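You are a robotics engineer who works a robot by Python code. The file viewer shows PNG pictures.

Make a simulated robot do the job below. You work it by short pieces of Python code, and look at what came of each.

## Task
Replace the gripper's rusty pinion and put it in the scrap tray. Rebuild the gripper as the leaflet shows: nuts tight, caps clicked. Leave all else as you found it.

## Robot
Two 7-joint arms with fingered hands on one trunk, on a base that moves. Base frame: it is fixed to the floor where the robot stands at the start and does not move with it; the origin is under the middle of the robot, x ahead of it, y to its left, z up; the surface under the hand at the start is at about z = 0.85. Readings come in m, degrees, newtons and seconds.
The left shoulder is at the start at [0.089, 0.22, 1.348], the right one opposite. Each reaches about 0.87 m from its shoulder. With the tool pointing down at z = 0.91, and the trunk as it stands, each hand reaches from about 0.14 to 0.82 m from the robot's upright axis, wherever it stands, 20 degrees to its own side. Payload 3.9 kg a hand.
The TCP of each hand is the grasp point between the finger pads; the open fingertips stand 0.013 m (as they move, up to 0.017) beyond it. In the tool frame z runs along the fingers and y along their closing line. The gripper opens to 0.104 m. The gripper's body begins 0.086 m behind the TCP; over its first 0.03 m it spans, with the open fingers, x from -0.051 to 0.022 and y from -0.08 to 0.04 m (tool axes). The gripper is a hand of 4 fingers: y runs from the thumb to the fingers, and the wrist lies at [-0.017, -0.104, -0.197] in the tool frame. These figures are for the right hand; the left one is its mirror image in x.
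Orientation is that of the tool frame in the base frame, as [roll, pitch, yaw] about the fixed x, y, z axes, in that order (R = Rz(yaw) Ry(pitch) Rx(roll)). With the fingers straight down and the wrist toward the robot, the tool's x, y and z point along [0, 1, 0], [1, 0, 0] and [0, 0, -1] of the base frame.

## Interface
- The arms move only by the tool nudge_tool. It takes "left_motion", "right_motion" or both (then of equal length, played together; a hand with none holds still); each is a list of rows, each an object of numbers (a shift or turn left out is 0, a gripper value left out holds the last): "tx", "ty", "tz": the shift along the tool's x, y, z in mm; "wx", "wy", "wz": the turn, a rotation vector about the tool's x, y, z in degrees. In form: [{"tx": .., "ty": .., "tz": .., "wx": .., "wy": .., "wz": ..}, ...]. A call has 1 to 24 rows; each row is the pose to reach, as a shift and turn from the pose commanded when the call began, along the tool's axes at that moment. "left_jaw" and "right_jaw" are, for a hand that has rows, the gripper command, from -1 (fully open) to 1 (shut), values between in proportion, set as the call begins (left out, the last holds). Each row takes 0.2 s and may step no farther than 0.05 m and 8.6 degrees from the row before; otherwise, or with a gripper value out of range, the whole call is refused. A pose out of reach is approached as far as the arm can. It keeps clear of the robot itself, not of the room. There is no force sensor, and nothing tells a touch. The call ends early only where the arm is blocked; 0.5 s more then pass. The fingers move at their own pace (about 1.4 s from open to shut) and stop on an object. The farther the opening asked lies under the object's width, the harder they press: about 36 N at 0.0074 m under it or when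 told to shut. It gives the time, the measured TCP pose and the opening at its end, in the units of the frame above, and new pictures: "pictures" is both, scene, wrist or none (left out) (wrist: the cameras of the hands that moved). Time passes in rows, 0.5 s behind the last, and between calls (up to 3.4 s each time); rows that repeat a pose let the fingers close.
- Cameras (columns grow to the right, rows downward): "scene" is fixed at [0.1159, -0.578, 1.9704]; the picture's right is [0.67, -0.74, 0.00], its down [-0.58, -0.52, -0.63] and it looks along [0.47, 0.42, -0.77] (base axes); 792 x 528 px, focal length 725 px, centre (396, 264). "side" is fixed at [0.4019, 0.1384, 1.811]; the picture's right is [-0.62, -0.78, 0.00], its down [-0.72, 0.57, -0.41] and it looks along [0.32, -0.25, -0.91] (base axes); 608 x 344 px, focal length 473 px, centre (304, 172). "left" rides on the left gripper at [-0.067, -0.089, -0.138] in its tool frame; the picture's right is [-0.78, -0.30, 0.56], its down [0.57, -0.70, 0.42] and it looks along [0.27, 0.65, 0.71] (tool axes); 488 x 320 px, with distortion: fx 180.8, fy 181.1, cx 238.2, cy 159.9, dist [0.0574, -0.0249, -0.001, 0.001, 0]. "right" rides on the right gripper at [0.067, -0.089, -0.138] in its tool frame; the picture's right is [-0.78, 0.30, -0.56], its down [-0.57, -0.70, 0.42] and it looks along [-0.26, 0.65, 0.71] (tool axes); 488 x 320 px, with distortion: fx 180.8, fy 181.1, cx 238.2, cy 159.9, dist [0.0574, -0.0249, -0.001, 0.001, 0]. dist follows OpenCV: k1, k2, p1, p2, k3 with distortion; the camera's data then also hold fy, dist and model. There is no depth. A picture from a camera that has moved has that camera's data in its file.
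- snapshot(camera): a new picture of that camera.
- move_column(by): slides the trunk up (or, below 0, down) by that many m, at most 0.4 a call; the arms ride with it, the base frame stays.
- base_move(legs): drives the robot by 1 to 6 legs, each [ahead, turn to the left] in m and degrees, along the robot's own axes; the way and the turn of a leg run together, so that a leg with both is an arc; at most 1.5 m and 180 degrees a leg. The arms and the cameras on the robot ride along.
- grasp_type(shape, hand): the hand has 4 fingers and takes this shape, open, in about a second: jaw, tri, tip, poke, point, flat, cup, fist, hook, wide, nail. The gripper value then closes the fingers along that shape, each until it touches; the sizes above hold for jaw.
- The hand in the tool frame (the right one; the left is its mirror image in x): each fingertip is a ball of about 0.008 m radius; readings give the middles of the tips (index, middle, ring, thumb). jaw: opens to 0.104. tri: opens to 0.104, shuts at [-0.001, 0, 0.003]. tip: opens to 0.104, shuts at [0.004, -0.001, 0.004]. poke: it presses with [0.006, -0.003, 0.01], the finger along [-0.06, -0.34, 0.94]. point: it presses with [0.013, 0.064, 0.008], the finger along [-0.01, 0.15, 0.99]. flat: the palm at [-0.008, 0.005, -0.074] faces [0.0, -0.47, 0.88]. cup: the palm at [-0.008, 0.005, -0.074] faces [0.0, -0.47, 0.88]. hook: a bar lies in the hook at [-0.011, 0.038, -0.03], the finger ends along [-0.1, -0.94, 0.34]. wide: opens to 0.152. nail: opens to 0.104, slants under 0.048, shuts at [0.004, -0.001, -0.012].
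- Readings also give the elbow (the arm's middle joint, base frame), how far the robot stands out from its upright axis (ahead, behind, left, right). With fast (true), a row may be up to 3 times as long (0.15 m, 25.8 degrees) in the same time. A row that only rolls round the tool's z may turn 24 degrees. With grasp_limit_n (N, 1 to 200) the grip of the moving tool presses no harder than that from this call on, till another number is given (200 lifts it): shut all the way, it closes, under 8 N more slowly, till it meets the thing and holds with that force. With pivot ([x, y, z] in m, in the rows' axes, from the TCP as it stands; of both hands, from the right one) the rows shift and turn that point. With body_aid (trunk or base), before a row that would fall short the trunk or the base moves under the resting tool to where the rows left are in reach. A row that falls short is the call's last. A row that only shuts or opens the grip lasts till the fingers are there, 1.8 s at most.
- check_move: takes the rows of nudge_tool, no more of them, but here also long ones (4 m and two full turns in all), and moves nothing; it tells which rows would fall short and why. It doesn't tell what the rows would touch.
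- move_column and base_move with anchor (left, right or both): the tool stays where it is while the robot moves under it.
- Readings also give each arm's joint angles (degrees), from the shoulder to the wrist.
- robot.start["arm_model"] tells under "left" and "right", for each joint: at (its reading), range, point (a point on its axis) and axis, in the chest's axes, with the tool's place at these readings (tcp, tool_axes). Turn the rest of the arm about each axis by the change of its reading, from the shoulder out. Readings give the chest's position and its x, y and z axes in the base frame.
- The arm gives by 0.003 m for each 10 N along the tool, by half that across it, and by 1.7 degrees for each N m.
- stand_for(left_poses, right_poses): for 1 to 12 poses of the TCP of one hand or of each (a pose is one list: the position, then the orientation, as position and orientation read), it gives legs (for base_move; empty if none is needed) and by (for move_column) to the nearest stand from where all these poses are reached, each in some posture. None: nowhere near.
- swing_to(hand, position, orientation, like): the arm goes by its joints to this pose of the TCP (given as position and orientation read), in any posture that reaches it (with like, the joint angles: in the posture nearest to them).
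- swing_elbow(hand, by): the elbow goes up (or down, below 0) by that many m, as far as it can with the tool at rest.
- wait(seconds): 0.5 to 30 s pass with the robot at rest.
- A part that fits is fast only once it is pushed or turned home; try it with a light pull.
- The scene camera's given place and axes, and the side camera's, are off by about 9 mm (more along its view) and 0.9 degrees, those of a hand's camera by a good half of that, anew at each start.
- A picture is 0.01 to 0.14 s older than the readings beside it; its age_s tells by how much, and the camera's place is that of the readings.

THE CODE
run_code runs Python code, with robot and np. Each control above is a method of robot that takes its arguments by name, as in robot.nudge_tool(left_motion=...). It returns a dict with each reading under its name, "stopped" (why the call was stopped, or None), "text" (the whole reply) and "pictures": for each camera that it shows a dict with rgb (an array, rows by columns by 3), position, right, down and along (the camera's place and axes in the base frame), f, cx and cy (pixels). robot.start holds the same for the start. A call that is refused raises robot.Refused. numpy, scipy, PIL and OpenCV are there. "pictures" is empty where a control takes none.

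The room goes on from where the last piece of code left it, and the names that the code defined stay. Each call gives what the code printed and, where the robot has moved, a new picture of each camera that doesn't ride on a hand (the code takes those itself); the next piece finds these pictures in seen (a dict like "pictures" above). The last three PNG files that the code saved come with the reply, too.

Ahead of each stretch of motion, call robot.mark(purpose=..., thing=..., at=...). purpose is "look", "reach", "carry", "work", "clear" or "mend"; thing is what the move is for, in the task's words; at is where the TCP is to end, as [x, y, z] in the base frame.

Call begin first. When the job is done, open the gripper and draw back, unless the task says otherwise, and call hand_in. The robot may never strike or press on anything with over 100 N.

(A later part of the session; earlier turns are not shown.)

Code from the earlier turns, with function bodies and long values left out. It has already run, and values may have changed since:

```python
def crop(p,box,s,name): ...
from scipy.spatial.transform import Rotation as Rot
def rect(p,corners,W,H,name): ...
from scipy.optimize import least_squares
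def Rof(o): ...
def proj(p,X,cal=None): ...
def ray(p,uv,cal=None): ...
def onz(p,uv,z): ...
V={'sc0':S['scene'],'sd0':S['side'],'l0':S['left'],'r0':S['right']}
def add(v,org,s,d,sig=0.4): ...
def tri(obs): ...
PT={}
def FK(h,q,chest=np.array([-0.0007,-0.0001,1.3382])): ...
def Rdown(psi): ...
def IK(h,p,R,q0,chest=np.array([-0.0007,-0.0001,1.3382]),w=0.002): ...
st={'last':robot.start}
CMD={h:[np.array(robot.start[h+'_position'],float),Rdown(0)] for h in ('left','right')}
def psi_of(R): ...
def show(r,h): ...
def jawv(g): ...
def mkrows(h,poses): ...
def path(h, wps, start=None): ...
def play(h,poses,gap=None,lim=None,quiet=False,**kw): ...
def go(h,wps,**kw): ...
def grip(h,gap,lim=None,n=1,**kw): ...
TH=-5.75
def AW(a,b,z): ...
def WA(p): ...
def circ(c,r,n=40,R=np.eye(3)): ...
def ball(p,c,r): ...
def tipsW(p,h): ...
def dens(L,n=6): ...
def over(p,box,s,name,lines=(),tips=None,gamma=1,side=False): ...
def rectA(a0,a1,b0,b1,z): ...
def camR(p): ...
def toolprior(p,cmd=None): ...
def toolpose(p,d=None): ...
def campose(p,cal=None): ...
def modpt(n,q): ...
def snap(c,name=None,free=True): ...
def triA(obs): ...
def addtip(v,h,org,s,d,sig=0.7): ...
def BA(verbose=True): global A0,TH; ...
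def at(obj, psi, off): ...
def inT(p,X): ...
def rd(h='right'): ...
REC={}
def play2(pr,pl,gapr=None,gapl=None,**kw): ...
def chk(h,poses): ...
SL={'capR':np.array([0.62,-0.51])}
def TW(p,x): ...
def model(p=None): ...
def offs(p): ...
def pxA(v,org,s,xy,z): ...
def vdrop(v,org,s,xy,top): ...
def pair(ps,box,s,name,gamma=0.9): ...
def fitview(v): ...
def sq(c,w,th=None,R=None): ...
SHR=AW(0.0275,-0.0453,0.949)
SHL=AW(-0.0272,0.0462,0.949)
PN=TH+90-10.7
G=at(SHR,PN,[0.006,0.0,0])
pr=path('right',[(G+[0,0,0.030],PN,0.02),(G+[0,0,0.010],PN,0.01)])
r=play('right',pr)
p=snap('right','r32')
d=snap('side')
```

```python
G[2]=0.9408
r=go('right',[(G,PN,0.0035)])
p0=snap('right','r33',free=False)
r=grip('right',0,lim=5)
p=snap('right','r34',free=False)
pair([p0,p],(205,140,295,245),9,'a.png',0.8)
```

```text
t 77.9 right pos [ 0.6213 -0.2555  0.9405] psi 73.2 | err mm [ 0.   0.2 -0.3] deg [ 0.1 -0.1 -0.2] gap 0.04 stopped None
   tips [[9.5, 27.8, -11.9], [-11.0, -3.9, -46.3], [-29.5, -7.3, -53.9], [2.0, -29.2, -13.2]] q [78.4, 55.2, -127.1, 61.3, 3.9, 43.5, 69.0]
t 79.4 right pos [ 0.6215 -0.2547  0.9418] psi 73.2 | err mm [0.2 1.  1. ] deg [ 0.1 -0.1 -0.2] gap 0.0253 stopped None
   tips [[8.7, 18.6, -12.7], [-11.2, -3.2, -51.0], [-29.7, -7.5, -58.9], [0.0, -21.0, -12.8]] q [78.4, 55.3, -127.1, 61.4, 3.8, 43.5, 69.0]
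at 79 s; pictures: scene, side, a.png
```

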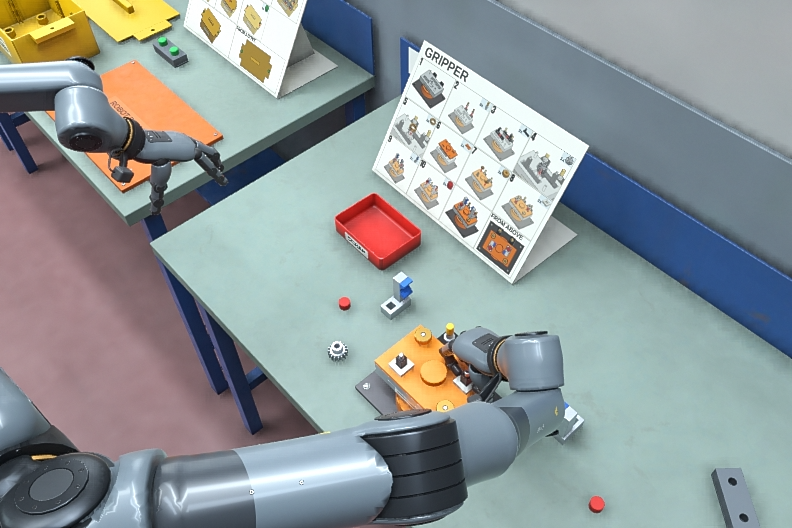

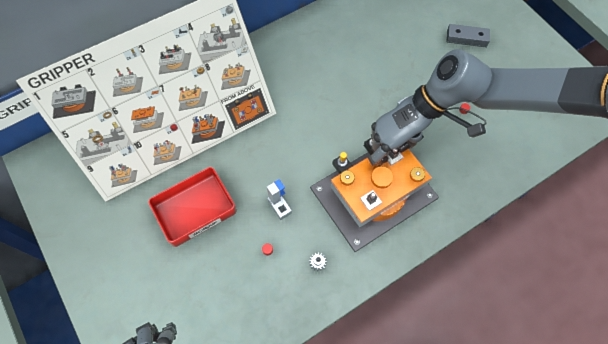

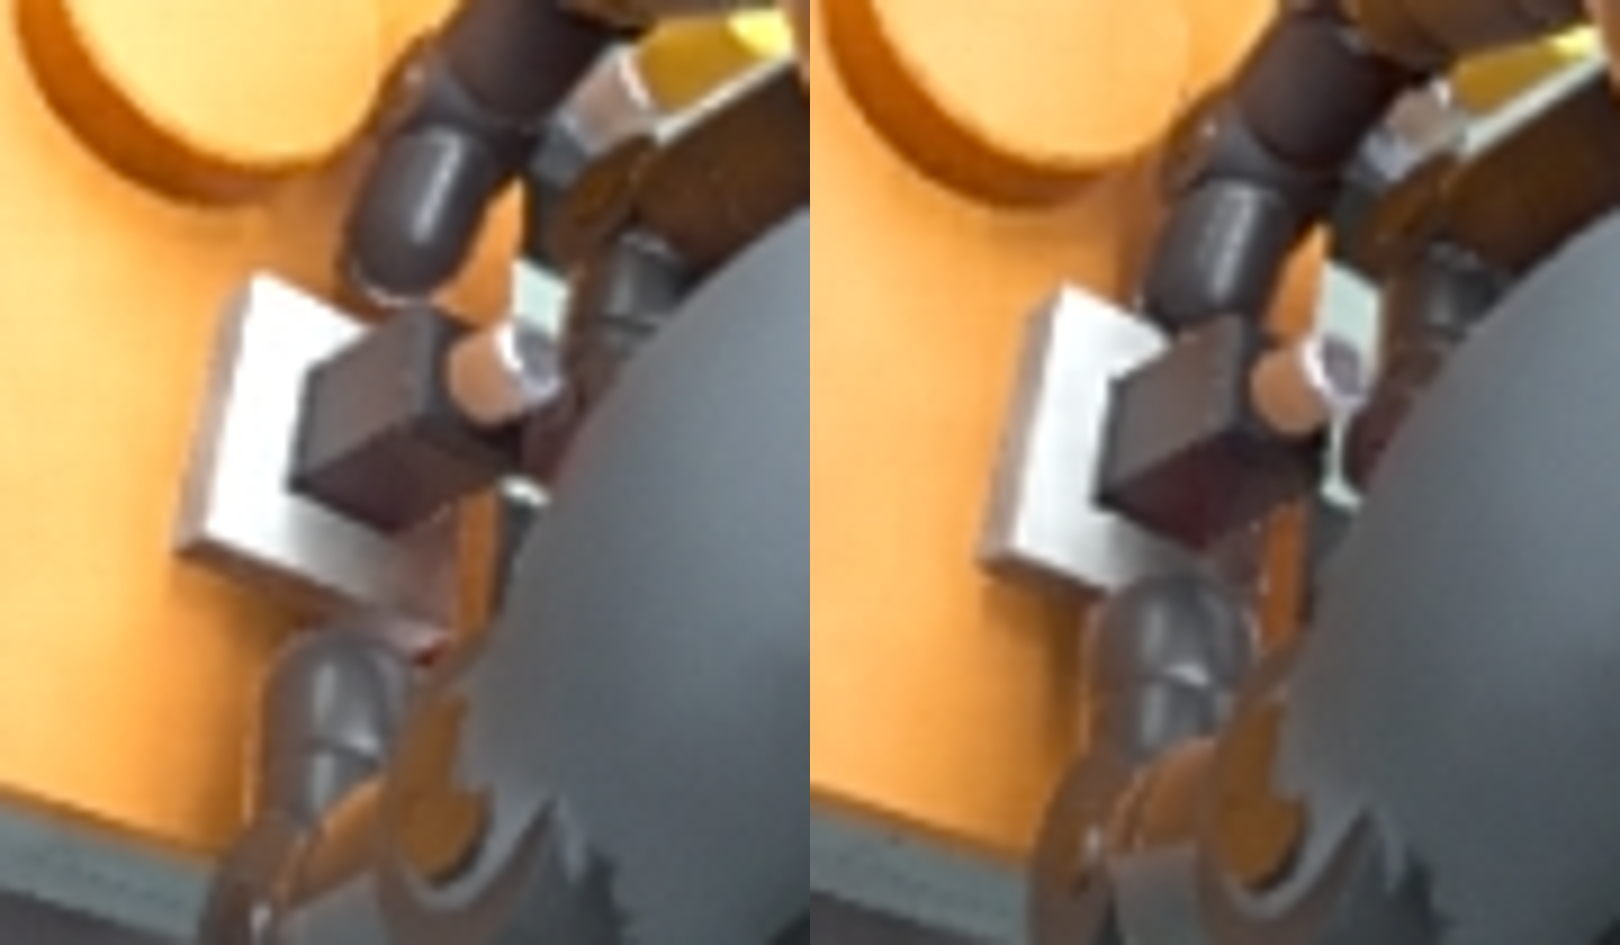

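```python
REC['shimR_on']=(CMD['right'][0].copy(),CMD['right'][1].copy())
robot.mark(purpose='work',thing='right shim',at=(G+[0,0,0.042]).tolist())
r=go('right',[(G+[0,0,0.028],None,0.004),(G+[0,0,0.042],None,0.007)])
p2=snap('right','r35')
pair([p,p2],(205,140,295,245),9,'a.png',0.8)
```

```text
t 81.6 right pos [ 0.6221 -0.2557  0.9832] psi 73.2 | err mm [ 0.8 -0.   0.4] deg [ 0.1 -0.1 -0.2] gap 0.0221 stopped None
   tips [[9.2, 17.9, -11.1], [-11.6, -2.7, -56.0], [-30.4, -5.4, -62.5], [-0.5, -21.8, -12.0]] q [82.8, 59.7, -126.2, 65.9, -1.3, 44.4, 73.9]
at 82 s; pictures: scene, side, a.png
```

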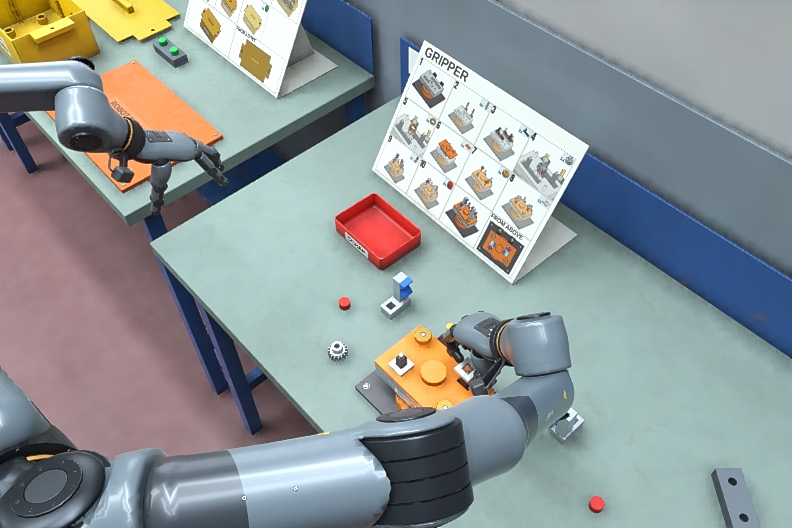

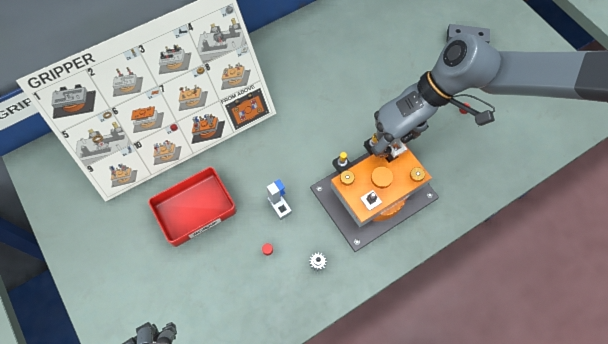

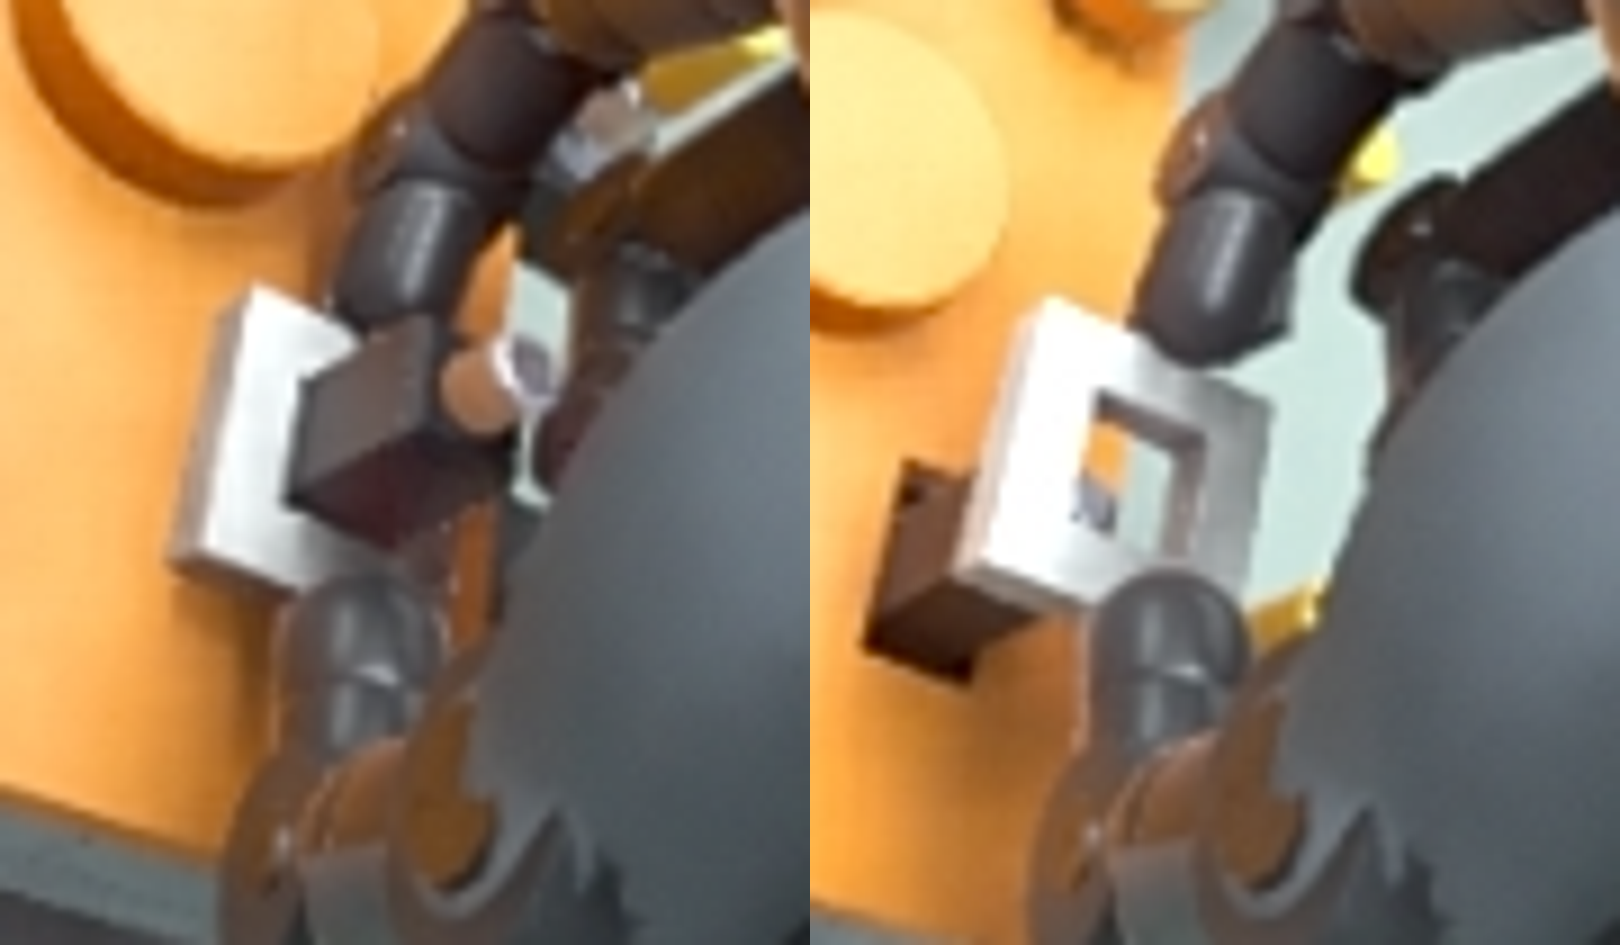

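```python
def fitobj(p,org,s,pairs,t0,R0,sig_t=(3,3,1.0),sig_r=(5,5,5),sig=0.35,xoff=0,name=''):
    # object pose in the TOOL frame (mm); pairs: (model point mm, pixel in crop)
    P,R=toolpose(p); M=np.array([a for a,b in pairs],float); UV=np.array(org)+(np.array([b for a,b in pairs],float)-[xoff,0])/s
    def f(x):
        Ro=Rot.from_rotvec(np.radians(x[3:])).as_matrix()@R0; X=(M@Ro.T+np.array(t0)+x[:3])/1000
        return np.concatenate([((proj(p,X@R.T+P)-UV)/sig).ravel(),x[:3]/np.array(sig_t),x[3:]/np.array(sig_r)])
    so=least_squares(f,np.zeros(6)); x=so.x; sd=np.sqrt(np.diag(np.linalg.inv(so.jac.T@so.jac)))
    t=np.array(t0)+x[:3]; Ro=Rot.from_rotvec(np.radians(x[3:])).as_matrix()@R0
    print(name,'t',np.round(t,2),'drot',np.round(x[3:],1),'sd',np.round(sd,1),'res px',np.round(so.fun[:-6].reshape(-1,2)*sig,1).tolist())
    return t,Ro
def Rz(d): return Rot.from_euler('z',d,degrees=True).as_matrix()
# object frames here: x,y like the tool's, z down, origin at the middle of the top face
RS=Rz(-10.7)
print(Rdown(PN).T@Rot.from_euler('z',TH,degrees=True).as_matrix()@np.array([0,1,0]), RS@np.array([0,1,0]))
print('on post',inT(V['r34'],SHR))
t,Ro=fitobj(V['r35'],(205,140),9,[((15,15,0),(1050,293)),((-15,15,0),(1274,408)),((15,-15,0),(978,562)),((7.3,7.3,0),(1098,388)),((-7.3,7.3,0),(1207,440))],(5.5,-1.5,-7.3),RS,xoff=810)
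for th in(5,6,7,8): print(th,(proj(V['r35'],TW(V['r35'],t+Ro@np.array([15,-15,th])))-[205,140])*9+[810,0])
```

```text
[0.1857 0.9826 0.    ] [0.1857 0.9826 0.    ]
on post [ 5.2 -0.5 -7.5]
 t [ 6.81 -3.74 -7.11] drot [-3.8  0.1  2. ] sd [0.4 0.6 0.9 1.4 1.5 0.6] res px [[0.1, 0.0], [0.1, -0.1], [0.1, -0.0], [-0.3, -0.1], [0.0, 0.2]]
5 [955.0572 571.9729]
6 [950.353  573.9873]
7 [945.6926 575.9833]
8 [941.0755 577.961 ]
at 82 s; pictures: none, as the robot has not moved
```

```python
SL['shimR']=np.array([0.578,-0.392]); PS=45
G=CMD['right'][0].copy()
robot.mark(purpose='carry',thing='right shim',at=[*SL['shimR'],0.8505])
r=go('right',[(G+[0,-0.01,0.008],PN,0.013),((0.595,-0.36,0.985),58,0.035),((0.58,-0.39,0.92),PS,0.035),((*SL['shimR'],0.862),PS,0.022),((*SL['shimR'],0.854),PS,0.004),((*SL['shimR'],0.8505),PS,0.002)])
p=snap('right','r36',free=False)
robot.mark(purpose='clear',thing='right shim',at=[*SL['shimR'],0.89])
r=grip('right',0.040)
REC['shimR_tab']=(CMD['right'][0].copy(),CMD['right'][1].copy())
p2=snap('right','r37',free=False)
pair([p,p2],(205,140,295,245),9,'a.png',0.9)
```

```text
t 84.6 right pos [ 0.578  -0.392   0.8511] psi 45.2 | err mm [0.  0.  0.6] deg [-0.1  0.1  0.2] gap 0.0225 stopped None
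   tips [[9.2, 17.9, -11.1], [-11.6, -2.7, -56.0], [-30.4, -5.4, -62.5], [0.7, -22.0, -13.7]] q [57.4, 64.5, -114.8, 60.9, 13.6, 29.7, 65.6]
t 86.1 right pos [ 0.5788 -0.3913  0.8498] psi 45.2 | err mm [ 0.8  0.7 -0.7] deg [-0.1  0.1  0.2] gap 0.0402 stopped None
   tips [[10.3, 27.7, -11.7], [-11.8, -4.1, -46.6], [-29.4, -7.2, -54.3], [0.5, -29.4, -13.0]] q [57.2, 64.3, -114.7, 60.8, 13.7, 29.6, 65.5]
at 86 s; pictures: scene, side, a.png
```

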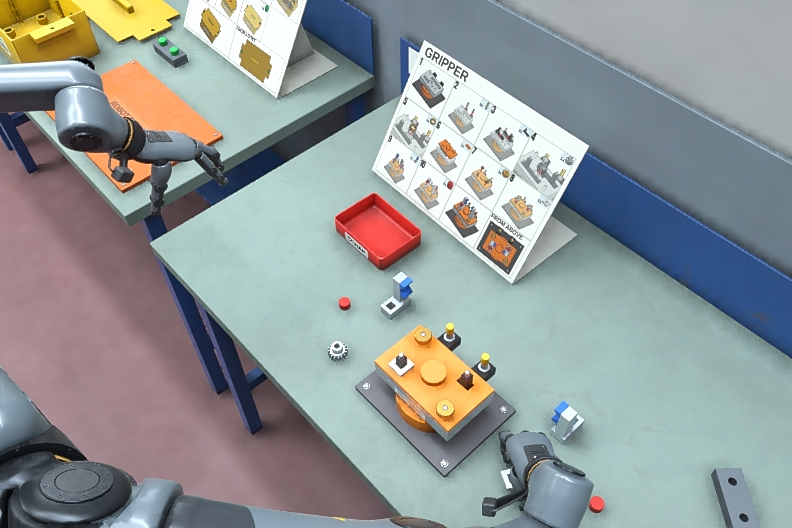

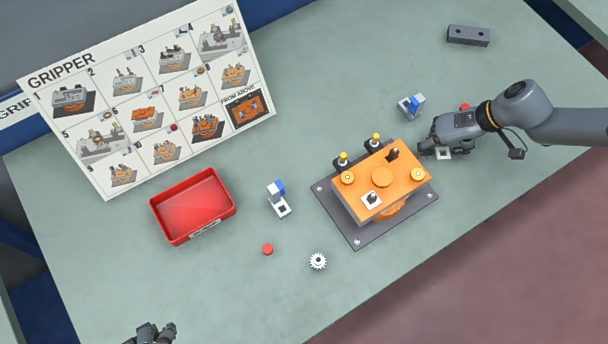

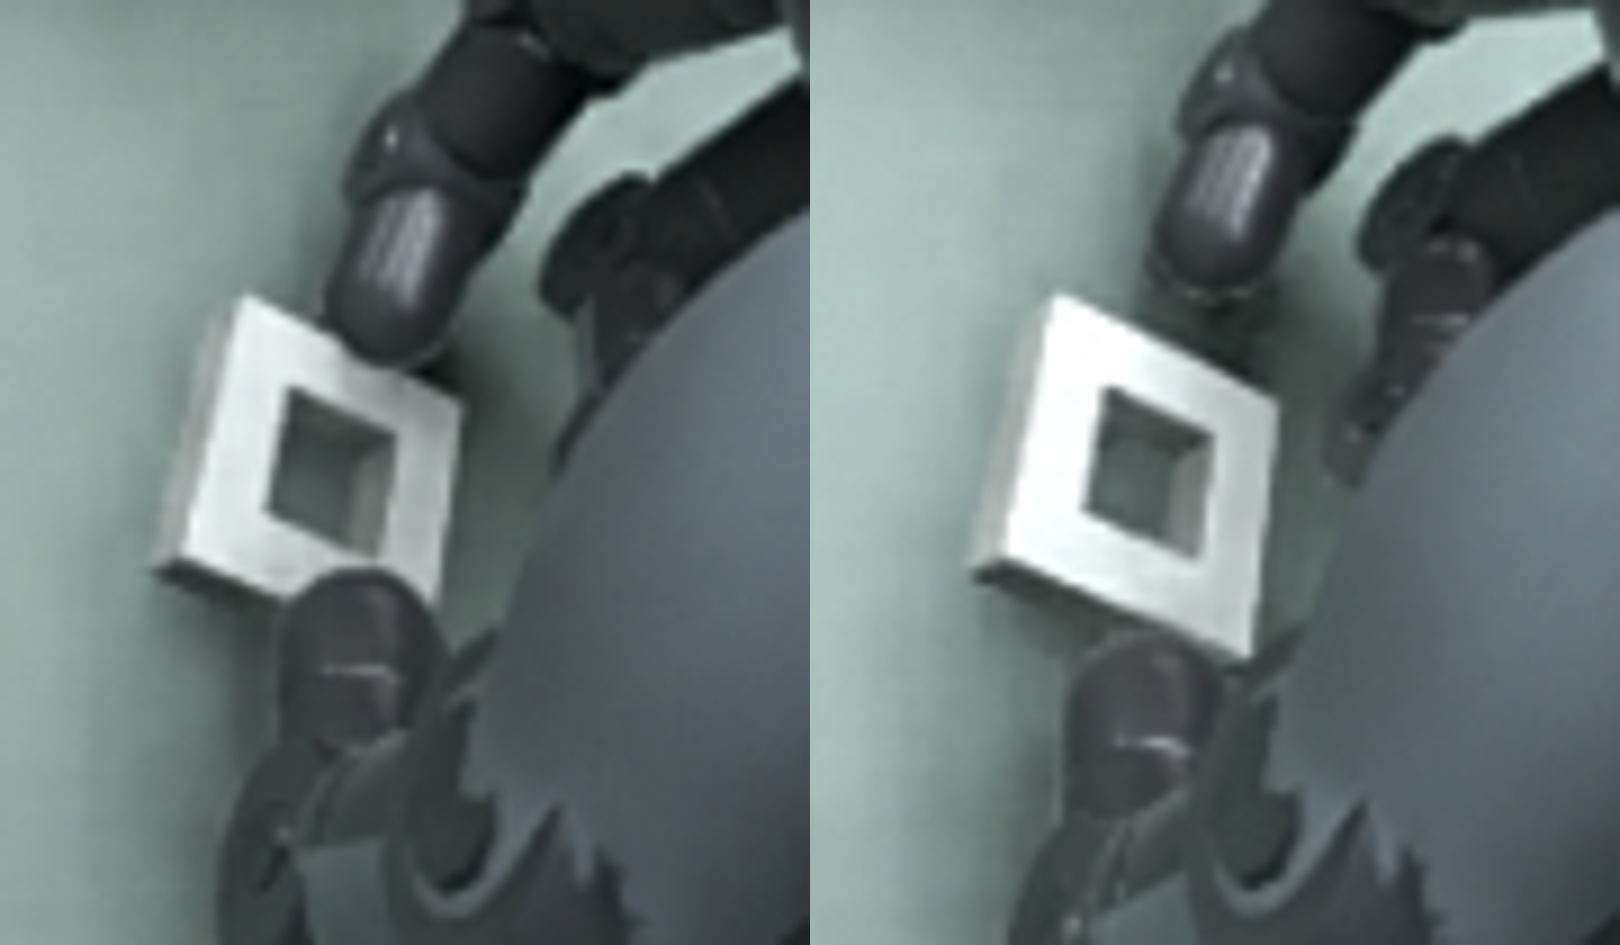

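```python
G=at(SHL,PN,[0.0058,-0.0012,0]); G[2]=0.9408; G[0]-=0.0004
robot.mark(purpose='reach',thing='left shim',at=G.tolist())
P0=CMD['right'][0]
r=go('right',[(P0+[0,0,0.02],PS,0.02),((0.575,-0.385,0.95),50,0.045),((0.572,-0.33,1.0),58,0.045),((G[0],G[1]-0.01,1.0),PN,0.04),(G+[0,0,0.04],PN,0.025),(G+[0,0,0.012],PN,0.014)])
p=snap('right','r38')
over(p,(150,120,320,300),5.3,'a.png',model()+[sq(SHL,0.030),circ(PT['pinL'],0.0035),circ(PT['pinR'],0.0035)],tips='right',gamma=0.7,side=True)
```

```text
t 89.2 right pos [ 0.5757 -0.1593  0.9505] psi 73.4 | err mm [-1.  -1.5 -2.3] deg [-0.  -0.1  0. ] gap 0.0402 stopped None
   tips [[10.3, 27.7, -11.7], [-11.8, -4.1, -46.6], [-30.3, -7.0, -54.3], [0.5, -29.4, -13.0]] q [80.8, 58.5, -120.6, 80.6, -10.8, 28.5, 83.2]
at 89 s; pictures: scene, side, a.png
```

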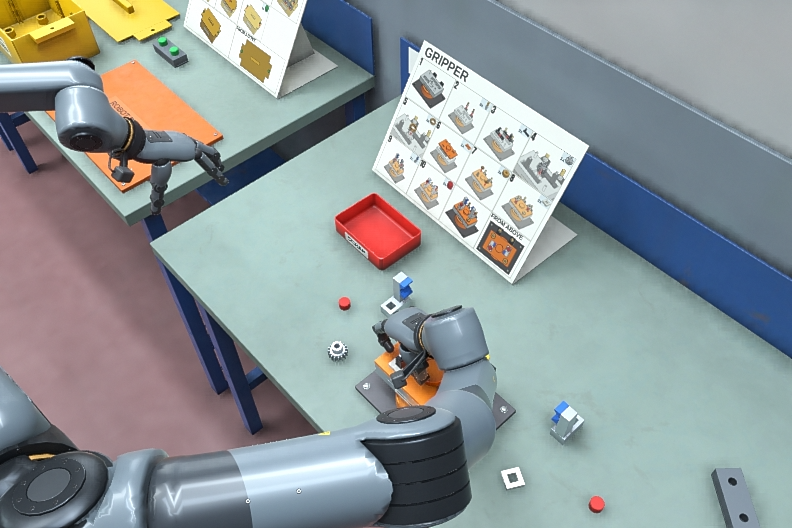

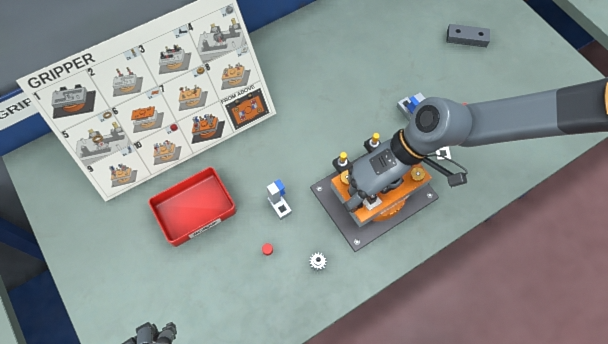

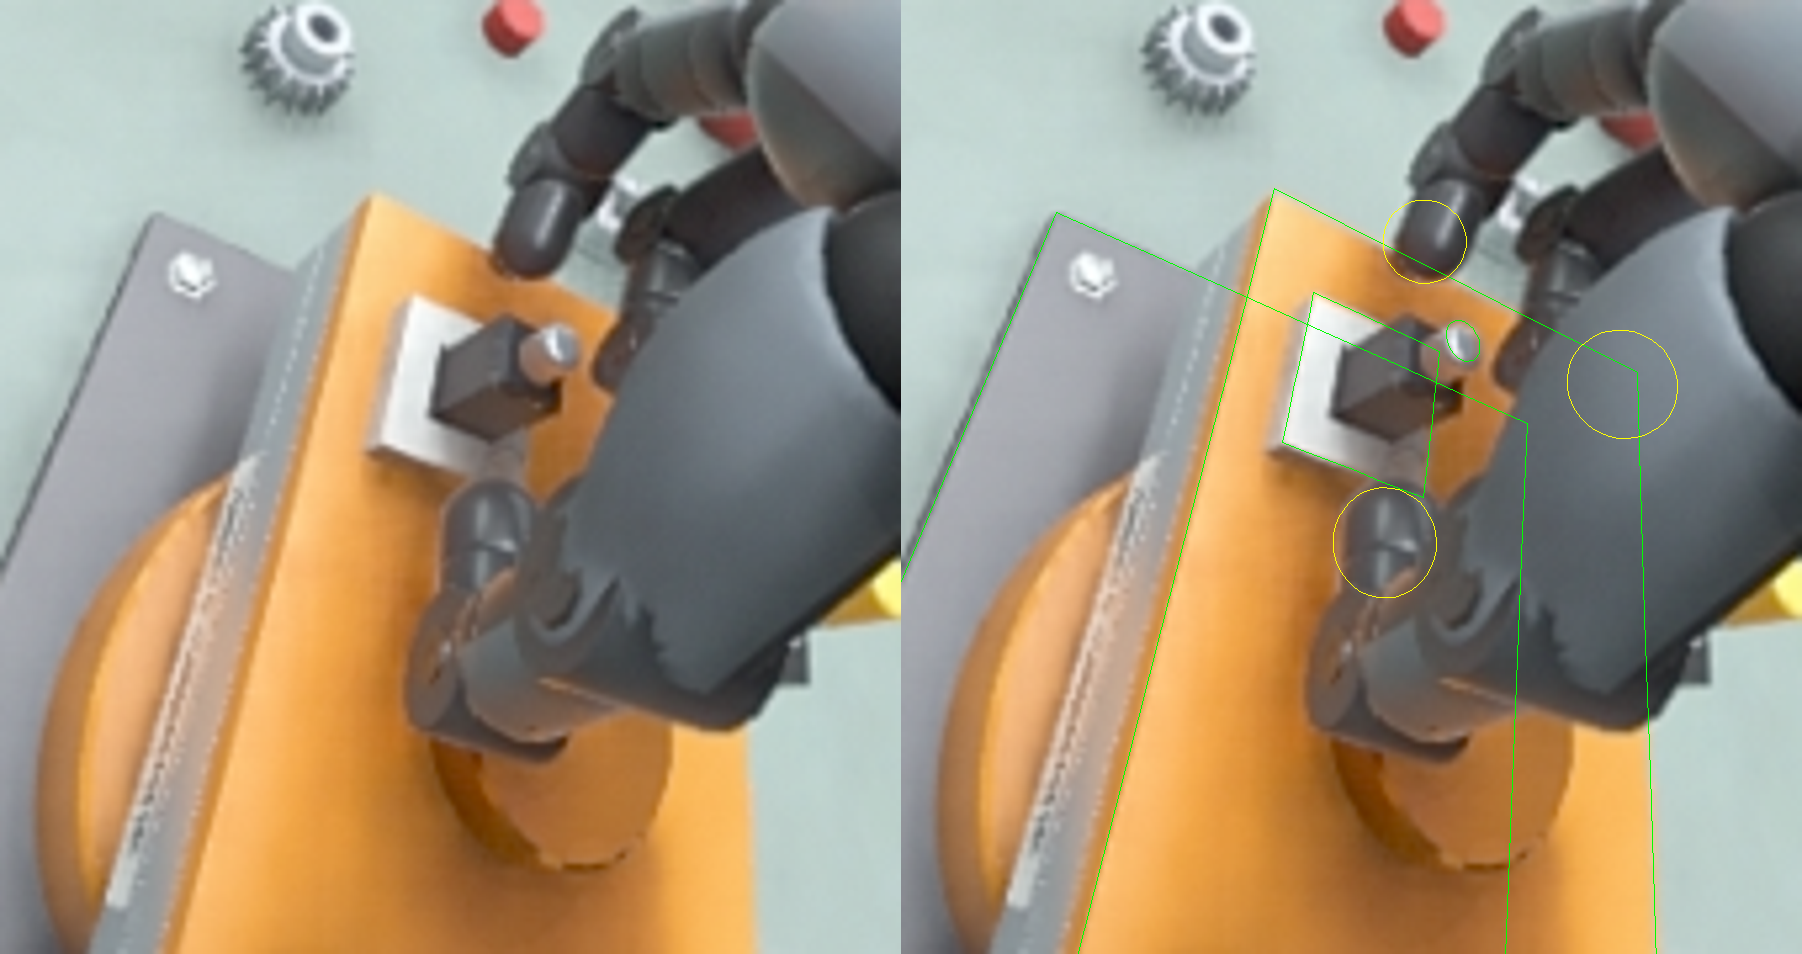

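```python
G[:2]-=0.5*offs(p)[:2]; G[2]=0.9413
r=go('right',[(G,PN,0.004)])
r=grip('right',0,lim=5)
p=snap('right','r39',free=False)
assert 0.02<r['right_finger_gap']<0.031
REC['shimL_on']=(CMD['right'][0].copy(),CMD['right'][1].copy())
robot.mark(purpose='work',thing='left shim',at=(G+[0,0,0.042]).tolist())
r=go('right',[(G+[0,0,0.028],None,0.004),(G+[0,0,0.042],None,0.007)])
p2=snap('right','r40')
pair([p,p2],(205,140,295,245),9,'a.png',0.8)
```

```text
t 90.3 right pos [ 0.5756 -0.1577  0.9408] psi 73.4 | err mm [-1.3 -0.1 -0.5] deg [-0.2 -0.3  0. ] gap 0.0402 stopped None
   tips [[10.3, 27.7, -11.7], [-11.8, -4.1, -46.6], [-30.3, -7.0, -54.3], [1.5, -29.1, -12.9]] q [79.2, 57.4, -120.0, 79.2, -10.4, 28.1, 82.3]
t 91.6 right pos [ 0.5757 -0.1577  0.9412] psi 73.4 | err mm [-1.2 -0.1 -0.1] deg [-0.1 -0.3  0. ] gap 0.0259 stopped None
   tips [[9.7, 18.5, -12.4], [-10.7, -4.5, -47.6], [-30.5, -6.8, -56.0], [0.9, -22.9, -14.5]] q [79.3, 57.5, -120.0, 79.4, -10.4, 28.0, 82.3]
t 93.8 right pos [ 0.5771 -0.1576  0.9829] psi 73.4 | err mm [ 0.2 -0.  -0.4] deg [ 0.  -0.3  0. ] gap 0.0245 stopped None
   tips [[8.9, 17.4, -11.7], [-10.7, -3.9, -51.8], [-30.2, -6.1, -59.9], [1.0, -22.5, -12.7]] q [85.3, 61.0, -122.0, 83.6, -12.4, 29.6, 86.5]
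at 94 s; pictures: scene, side, a.png
```

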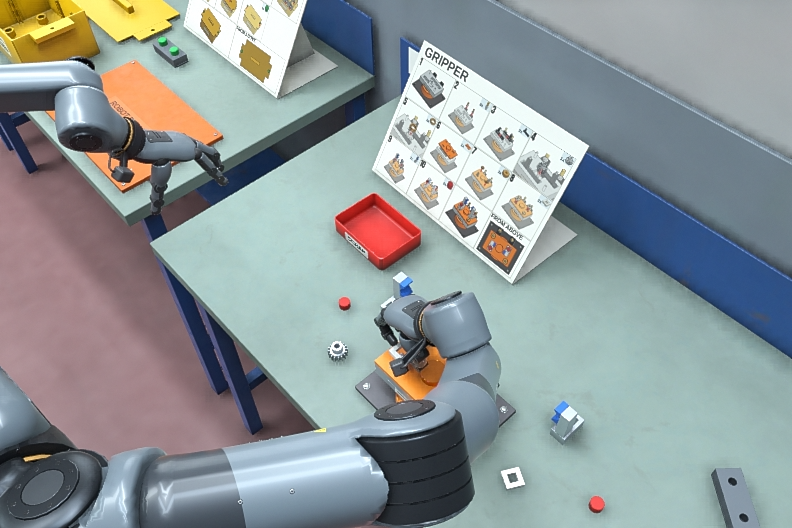

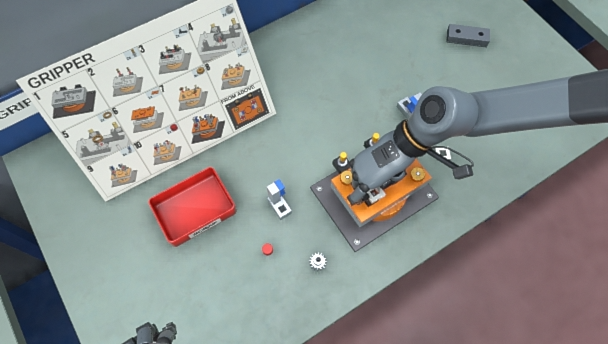

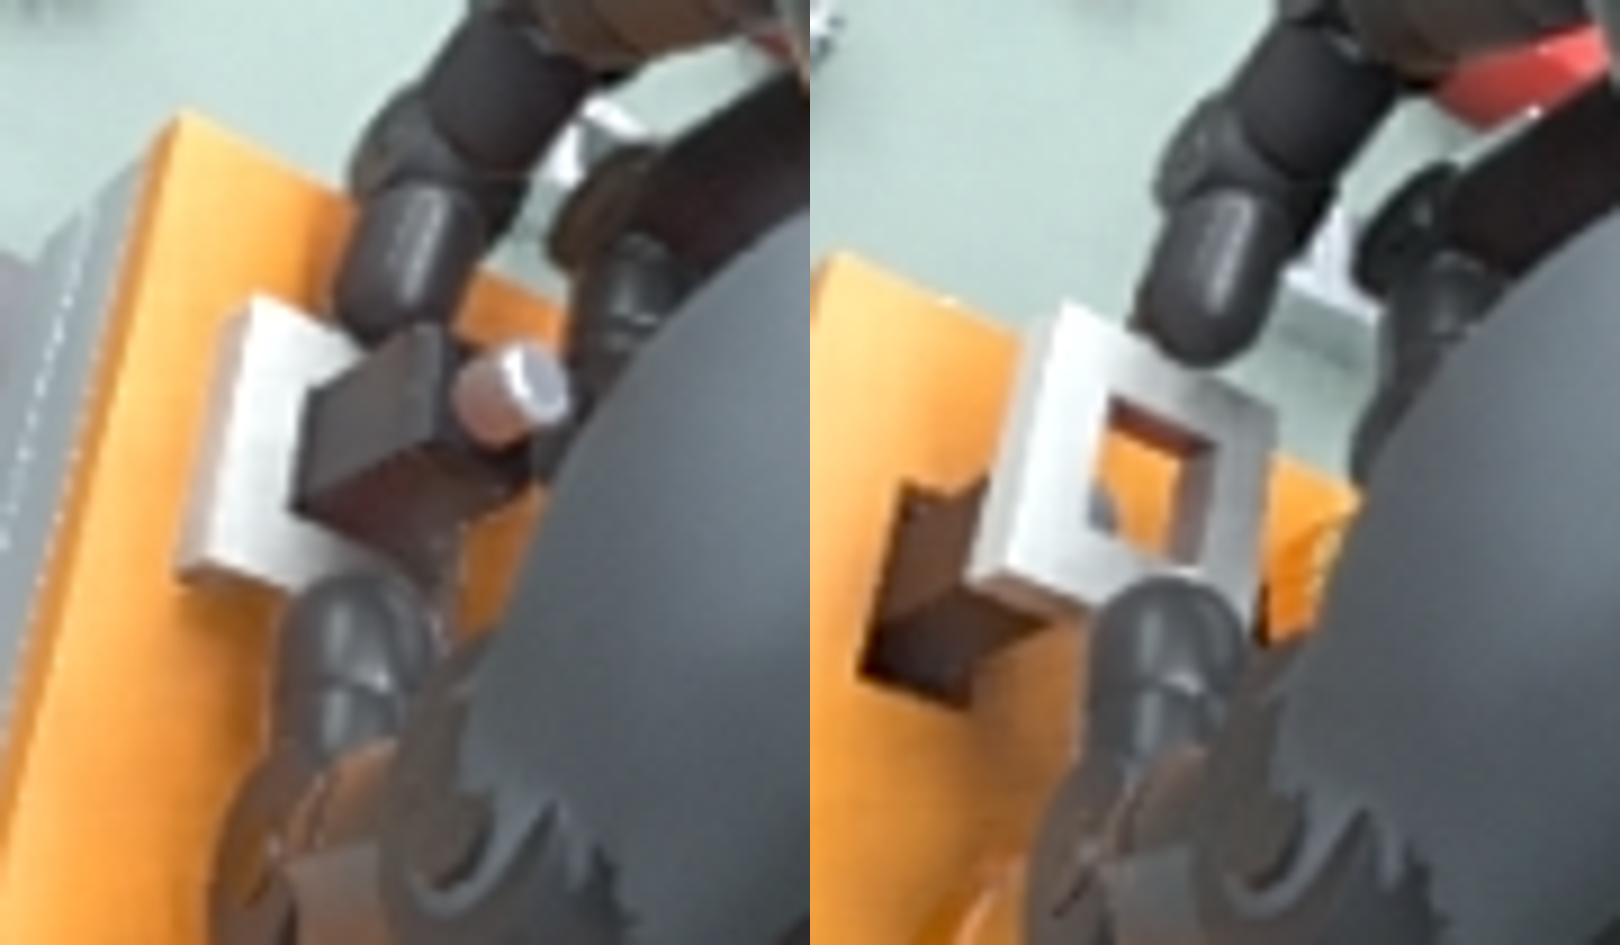

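```python
SL['shimL']=np.array([0.56,0.075]); PS2=20
G=CMD['right'][0].copy()
robot.mark(purpose='carry',thing='left shim',at=[*SL['shimL'],0.8505])
r=go('right',[(G+[0,0.012,0.008],PN,0.015),((0.568,-0.04,0.985),48,0.038),((0.56,0.06,0.92),PS2,0.035),((*SL['shimL'],0.862),PS2,0.022),((*SL['shimL'],0.854),PS2,0.004),((*SL['shimL'],0.8505),PS2,0.002)])
p=snap('right','r41',free=False)
robot.mark(purpose='clear',thing='left shim',at=[*SL['shimL'],0.89])
r=grip('right',0.040)
REC['shimL_tab']=(CMD['right'][0].copy(),CMD['right'][1].copy())
p2=snap('right','r42',free=False)
pair([p,p2],(205,140,295,245),7,'a.png',0.9)
pair([V['r30']],(125,105,180,160),14,'b.png',1.0)
pair([V['r0']],(185,120,215,148),25,'c.png',1.0)
```

```text
t 97.2 right pos [0.5597 0.0759 0.8518] psi 20.2 | err mm [-0.3  0.9  1.3] deg [ 0.2 -0.   0.2] gap 0.0231 stopped None
   tips [[9.3, 18.3, -10.8], [-11.2, -2.9, -52.1], [-30.2, -6.1, -59.9], [0.4, -21.8, -13.0]] q [81.4, 16.7, -126.4, 78.8, 24.4, -34.6, 117.0]
t 98.5 right pos [0.5601 0.0742 0.8495] psi 20.2 | err mm [ 0.1 -0.8 -1. ] deg [ 0.2 -0.   0.2] gap 0.0406 stopped None
   tips [[10.1, 26.9, -11.9], [-11.8, -3.6, -47.4], [-30.4, -6.8, -54.4], [1.4, -28.9, -13.2]] q [81.3, 16.6, -126.5, 78.8, 24.2, -34.6, 117.1]
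at 99 s; pictures: scene, side, a.png, b.png, c.png
```

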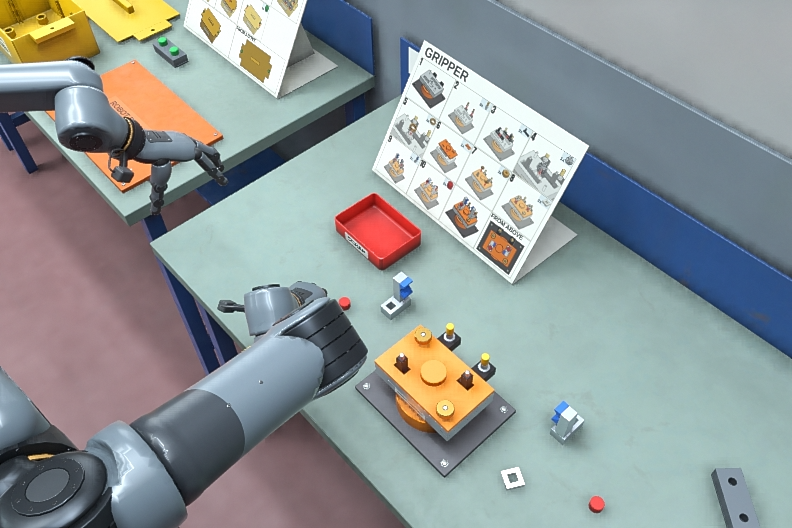

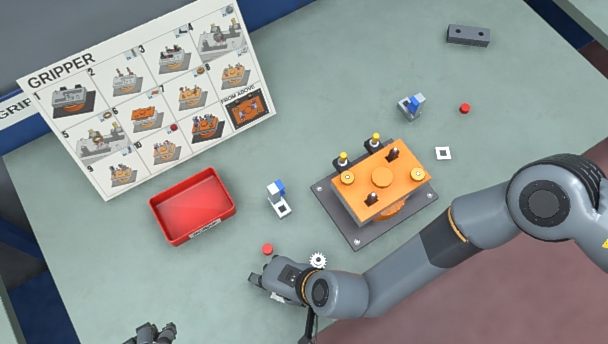

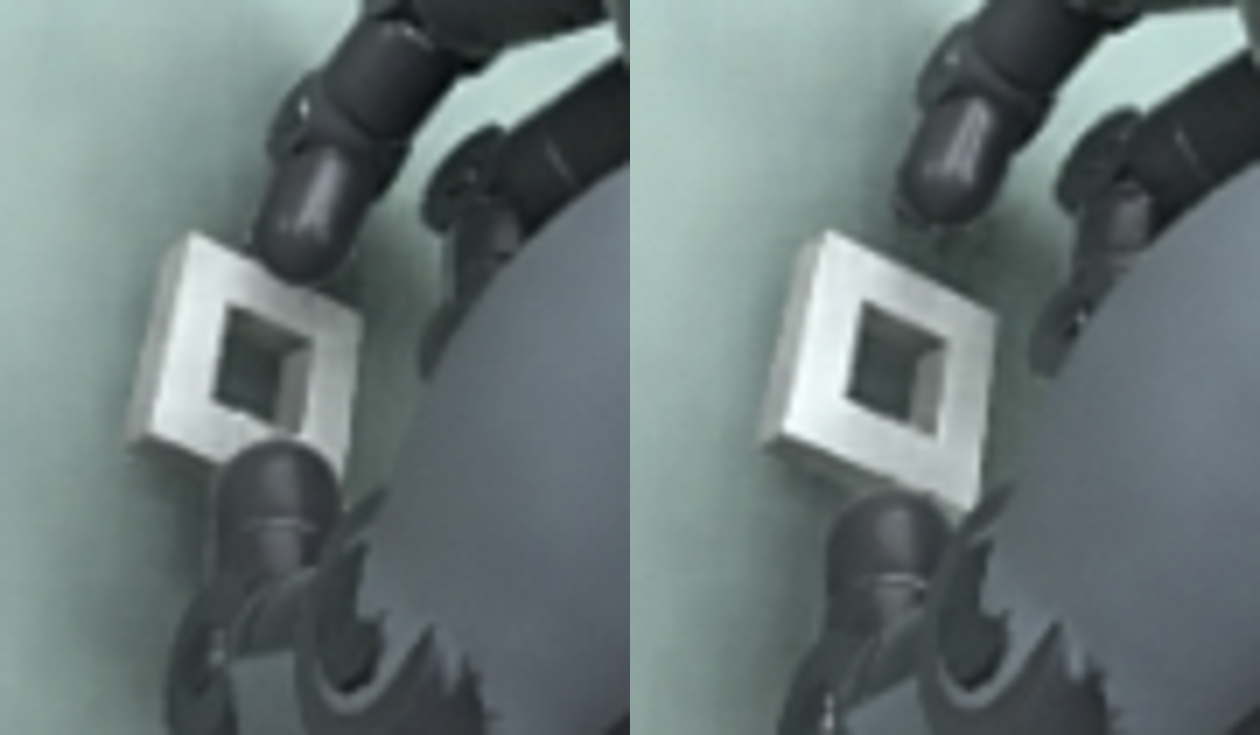

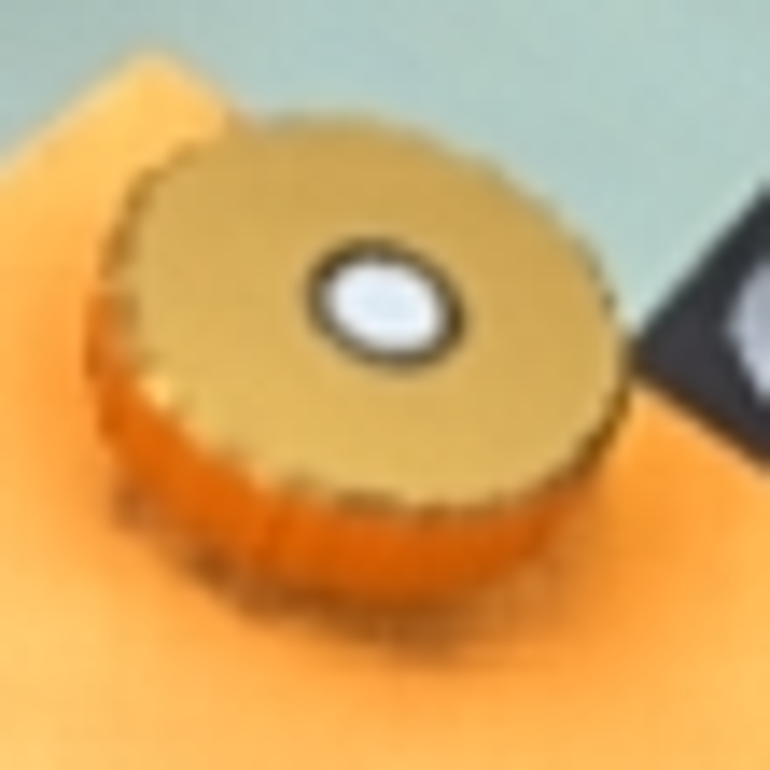

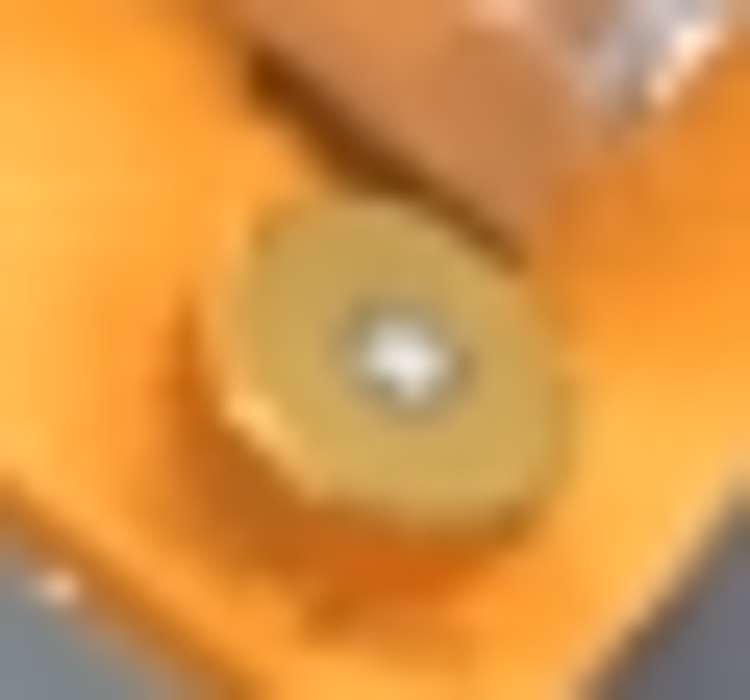

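```python
NOFF=np.array([-0.0013,0.0012,0])
def nutpose(n,psi,z): 
    g=at(PT[n],psi,NOFF); g[2]=z; return g,Rdown(psi)
for n in('nutL','nutR'):
    poses=[(np.array([0.58,0.0,1.0]),Rdown(0)),nutpose(n,-40,1.0),nutpose(n,-90,0.99)]+[nutpose(n,a,0.957) for a in range(-90,171,20)]
    # rotation vectors of rows must stay continuous
    print(n); chk('right',poses)
    q=np.array(st['last']['right_joint angles'])
    for p_,R_ in path('right',[(a,b,0.04) for a,b in poses[:4]]): q,e=IK('right',p_,R_,q)
    for a in range(-90,171,5):
        q,e=IK('right',*nutpose(n,a,0.957),q)
        if a%20==10: print(a,np.round(q),round(e,1))
```

```text
nutL
right hand would fall short: row 15, 16, 17 (row 15: the arm is stretched; short by 0.003 m and 7.0 degrees; no clear posture reaches the last pose from here; it does with the base 0.1 m ahead and 0.0 to the left; it does with the tool turned by [-5.0, -30.0, 0.0] degrees about the base axes; with body_aid the robot looks for a place from which the rows are in reach)
right fingertips at the last pose, as now bent (base frame): [[0.606, -0.156, 0.969], [0.641, -0.141, 1.004], [0.647, -0.123, 1.012], [0.663, -0.157, 0.97]]
-90 [  88.   23. -114.   67.   88.  -84.  152.] 0.0
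-70 [  91.   30. -118.   81.   77.  -75.  145.] 0.0
-50 [  93.   35. -123.   90.   65.  -65.  138.] 0.0
-30 [  94.   41. -128.   96.   51.  -53.  130.] 0.0
-10 [  94.   46. -131.   98.   37.  -40.  121.] 0.0
10 [  93.   51. -132.   96.   25.  -24.  112.] 0.0
30 [  91.   53. -131.   90.   16.   -7.  101.] 0.0
50 [  88.   52. -130.   81.   10.   12.   90.] 0.0
70 [  86.   48. -130.   69.    7.   32.   78.] 0.0
90 [  83.   41. -131.   53.    5.   52.   67.] 0.0
110 [  78.   29. -135.   30.    5.   74.   54.] 0.0
130 [  75.   20. -145.   12.    9.   87.   40.] 4.7
150 [  76.   18. -145.   11.   -0.   90.   25.] 9.7
170 [  77.   15. -145.    9.  -11.   93.   10.] 12.4
nutR
every row is in reach
right fingertips at the last pose, as now bent (base frame): [[0.526, -0.269, 0.969], [0.56, -0.253, 1.004], [0.566, -0.235, 1.012], [0.583, -0.269, 0.97]]
-90 [  91.   49. -121.  100.   78.  -78.  162.] 0.0
-70 [  93.   53. -127.  108.   64.  -71.  154.] 0.0
-50 [  95.   58. -132.  113.   47.  -63.  145.] 0.0
-30 [  95.   63. -137.  115.   31.  -51.  136.] 0.0
-10 [  95.   69. -140.  114.   15.  -37.  127.] 0.0
10 [  92.   73. -139.  108.    0.  -21.  119.] 0.0
30 [  84.   77. -129.  101.  -12.   -2.  109.] 0.0
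50 [  76.   77. -119.   93.  -14.   16.   94.] 0.0
70 [  74.   73. -115.   83.  -15.   34.   79.] 0.0
90 [  74.   66. -115.   71.  -17.   51.   66.] 0.0
110 [  75.   59. -116.   60.  -21.   67.   53.] 0.0
130 [  76.   51. -118.   49.  -25.   79.   40.] 0.0
150 [  77.   44. -121.   41.  -30.   89.   25.] 0.0
170 [  79.   39. -124.   38.  -37.   93.   10.] 0.0
at 99 s; pictures: scene, side
```

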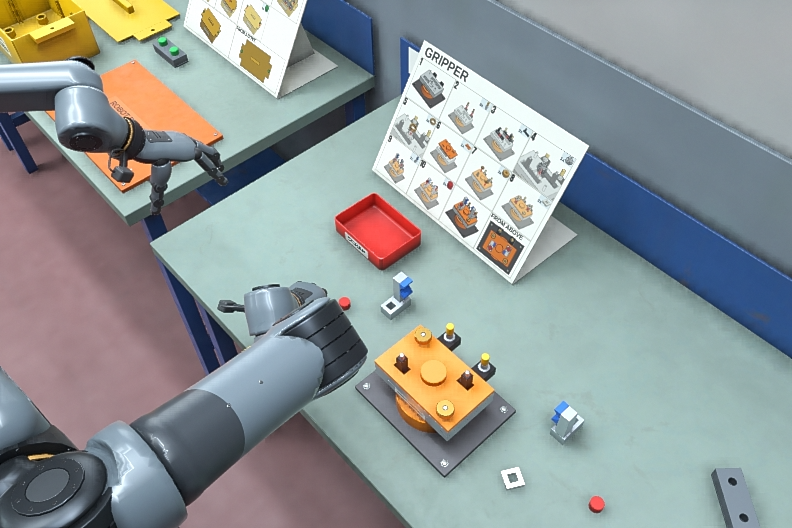

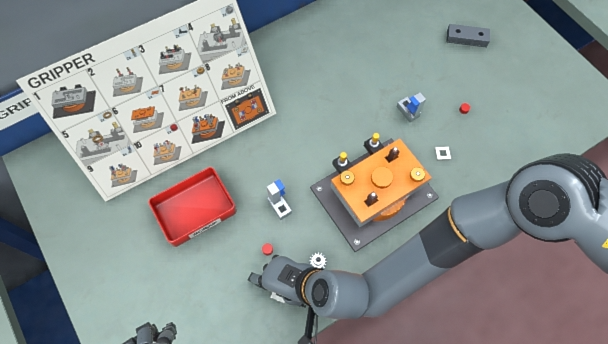

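```python
G,_=nutpose('nutL',-90,0.9572)
robot.mark(purpose='reach',thing='left nut',at=G.tolist())
P0=CMD['right'][0]
r=go('right',[(P0+[0,0,0.02],PS2,0.02),((0.575,0.03,0.96),-10,0.04),((0.61,-0.08,1.005),-55,0.04),((G[0],G[1],1.003),-90,0.03)])
r=robot.grasp_type(shape='tri',hand='right'); st['last']=r
r=go('right',[(G+[0,0,0.016],-90,0.0075)],gap=0.039)
p=snap('right','r43')
over(p,(130,60,320,280),6,'a.png',model()+[circ(PT['nutL'],0.004),circ(PT['nutL'],0.014),circ(PT['pinL'],0.0035),circ(PT['pinR'],0.0035),circ(PT['sL'],0.006),circ(PT['sR'],0.006)],tips='right',gamma=0.9)
```

```text
t 102.2 right pos [ 0.6348 -0.1491  1.002 ] psi -90.2 | err mm [-0.2 -0.4 -1. ] deg [ 0.2  0.1 -0.2] gap 0.04 stopped None
   tips [[10.1, 26.9, -11.9], [-10.7, -3.7, -47.0], [-30.4, -6.9, -54.0], [1.4, -28.9, -13.2]] q [91.1, 28.9, -109.8, 73.8, 87.6, -89.0, 152.4]
t 104.5 right pos [ 0.6353 -0.1485  0.9726] psi -90.0 | err mm [ 0.3  0.2 -0.6] deg [ 0.1  0.3 -0. ] gap 0.0465 stopped None
   tips [[9.2, 29.9, 4.5], [-11.0, 29.2, 4.6], [-30.4, -6.9, -54.0], [-1.2, -32.7, 2.8]] q [87.9, 26.3, -110.4, 70.2, 85.9, -87.2, 152.3]
at 105 s; pictures: scene, side, a.png
```

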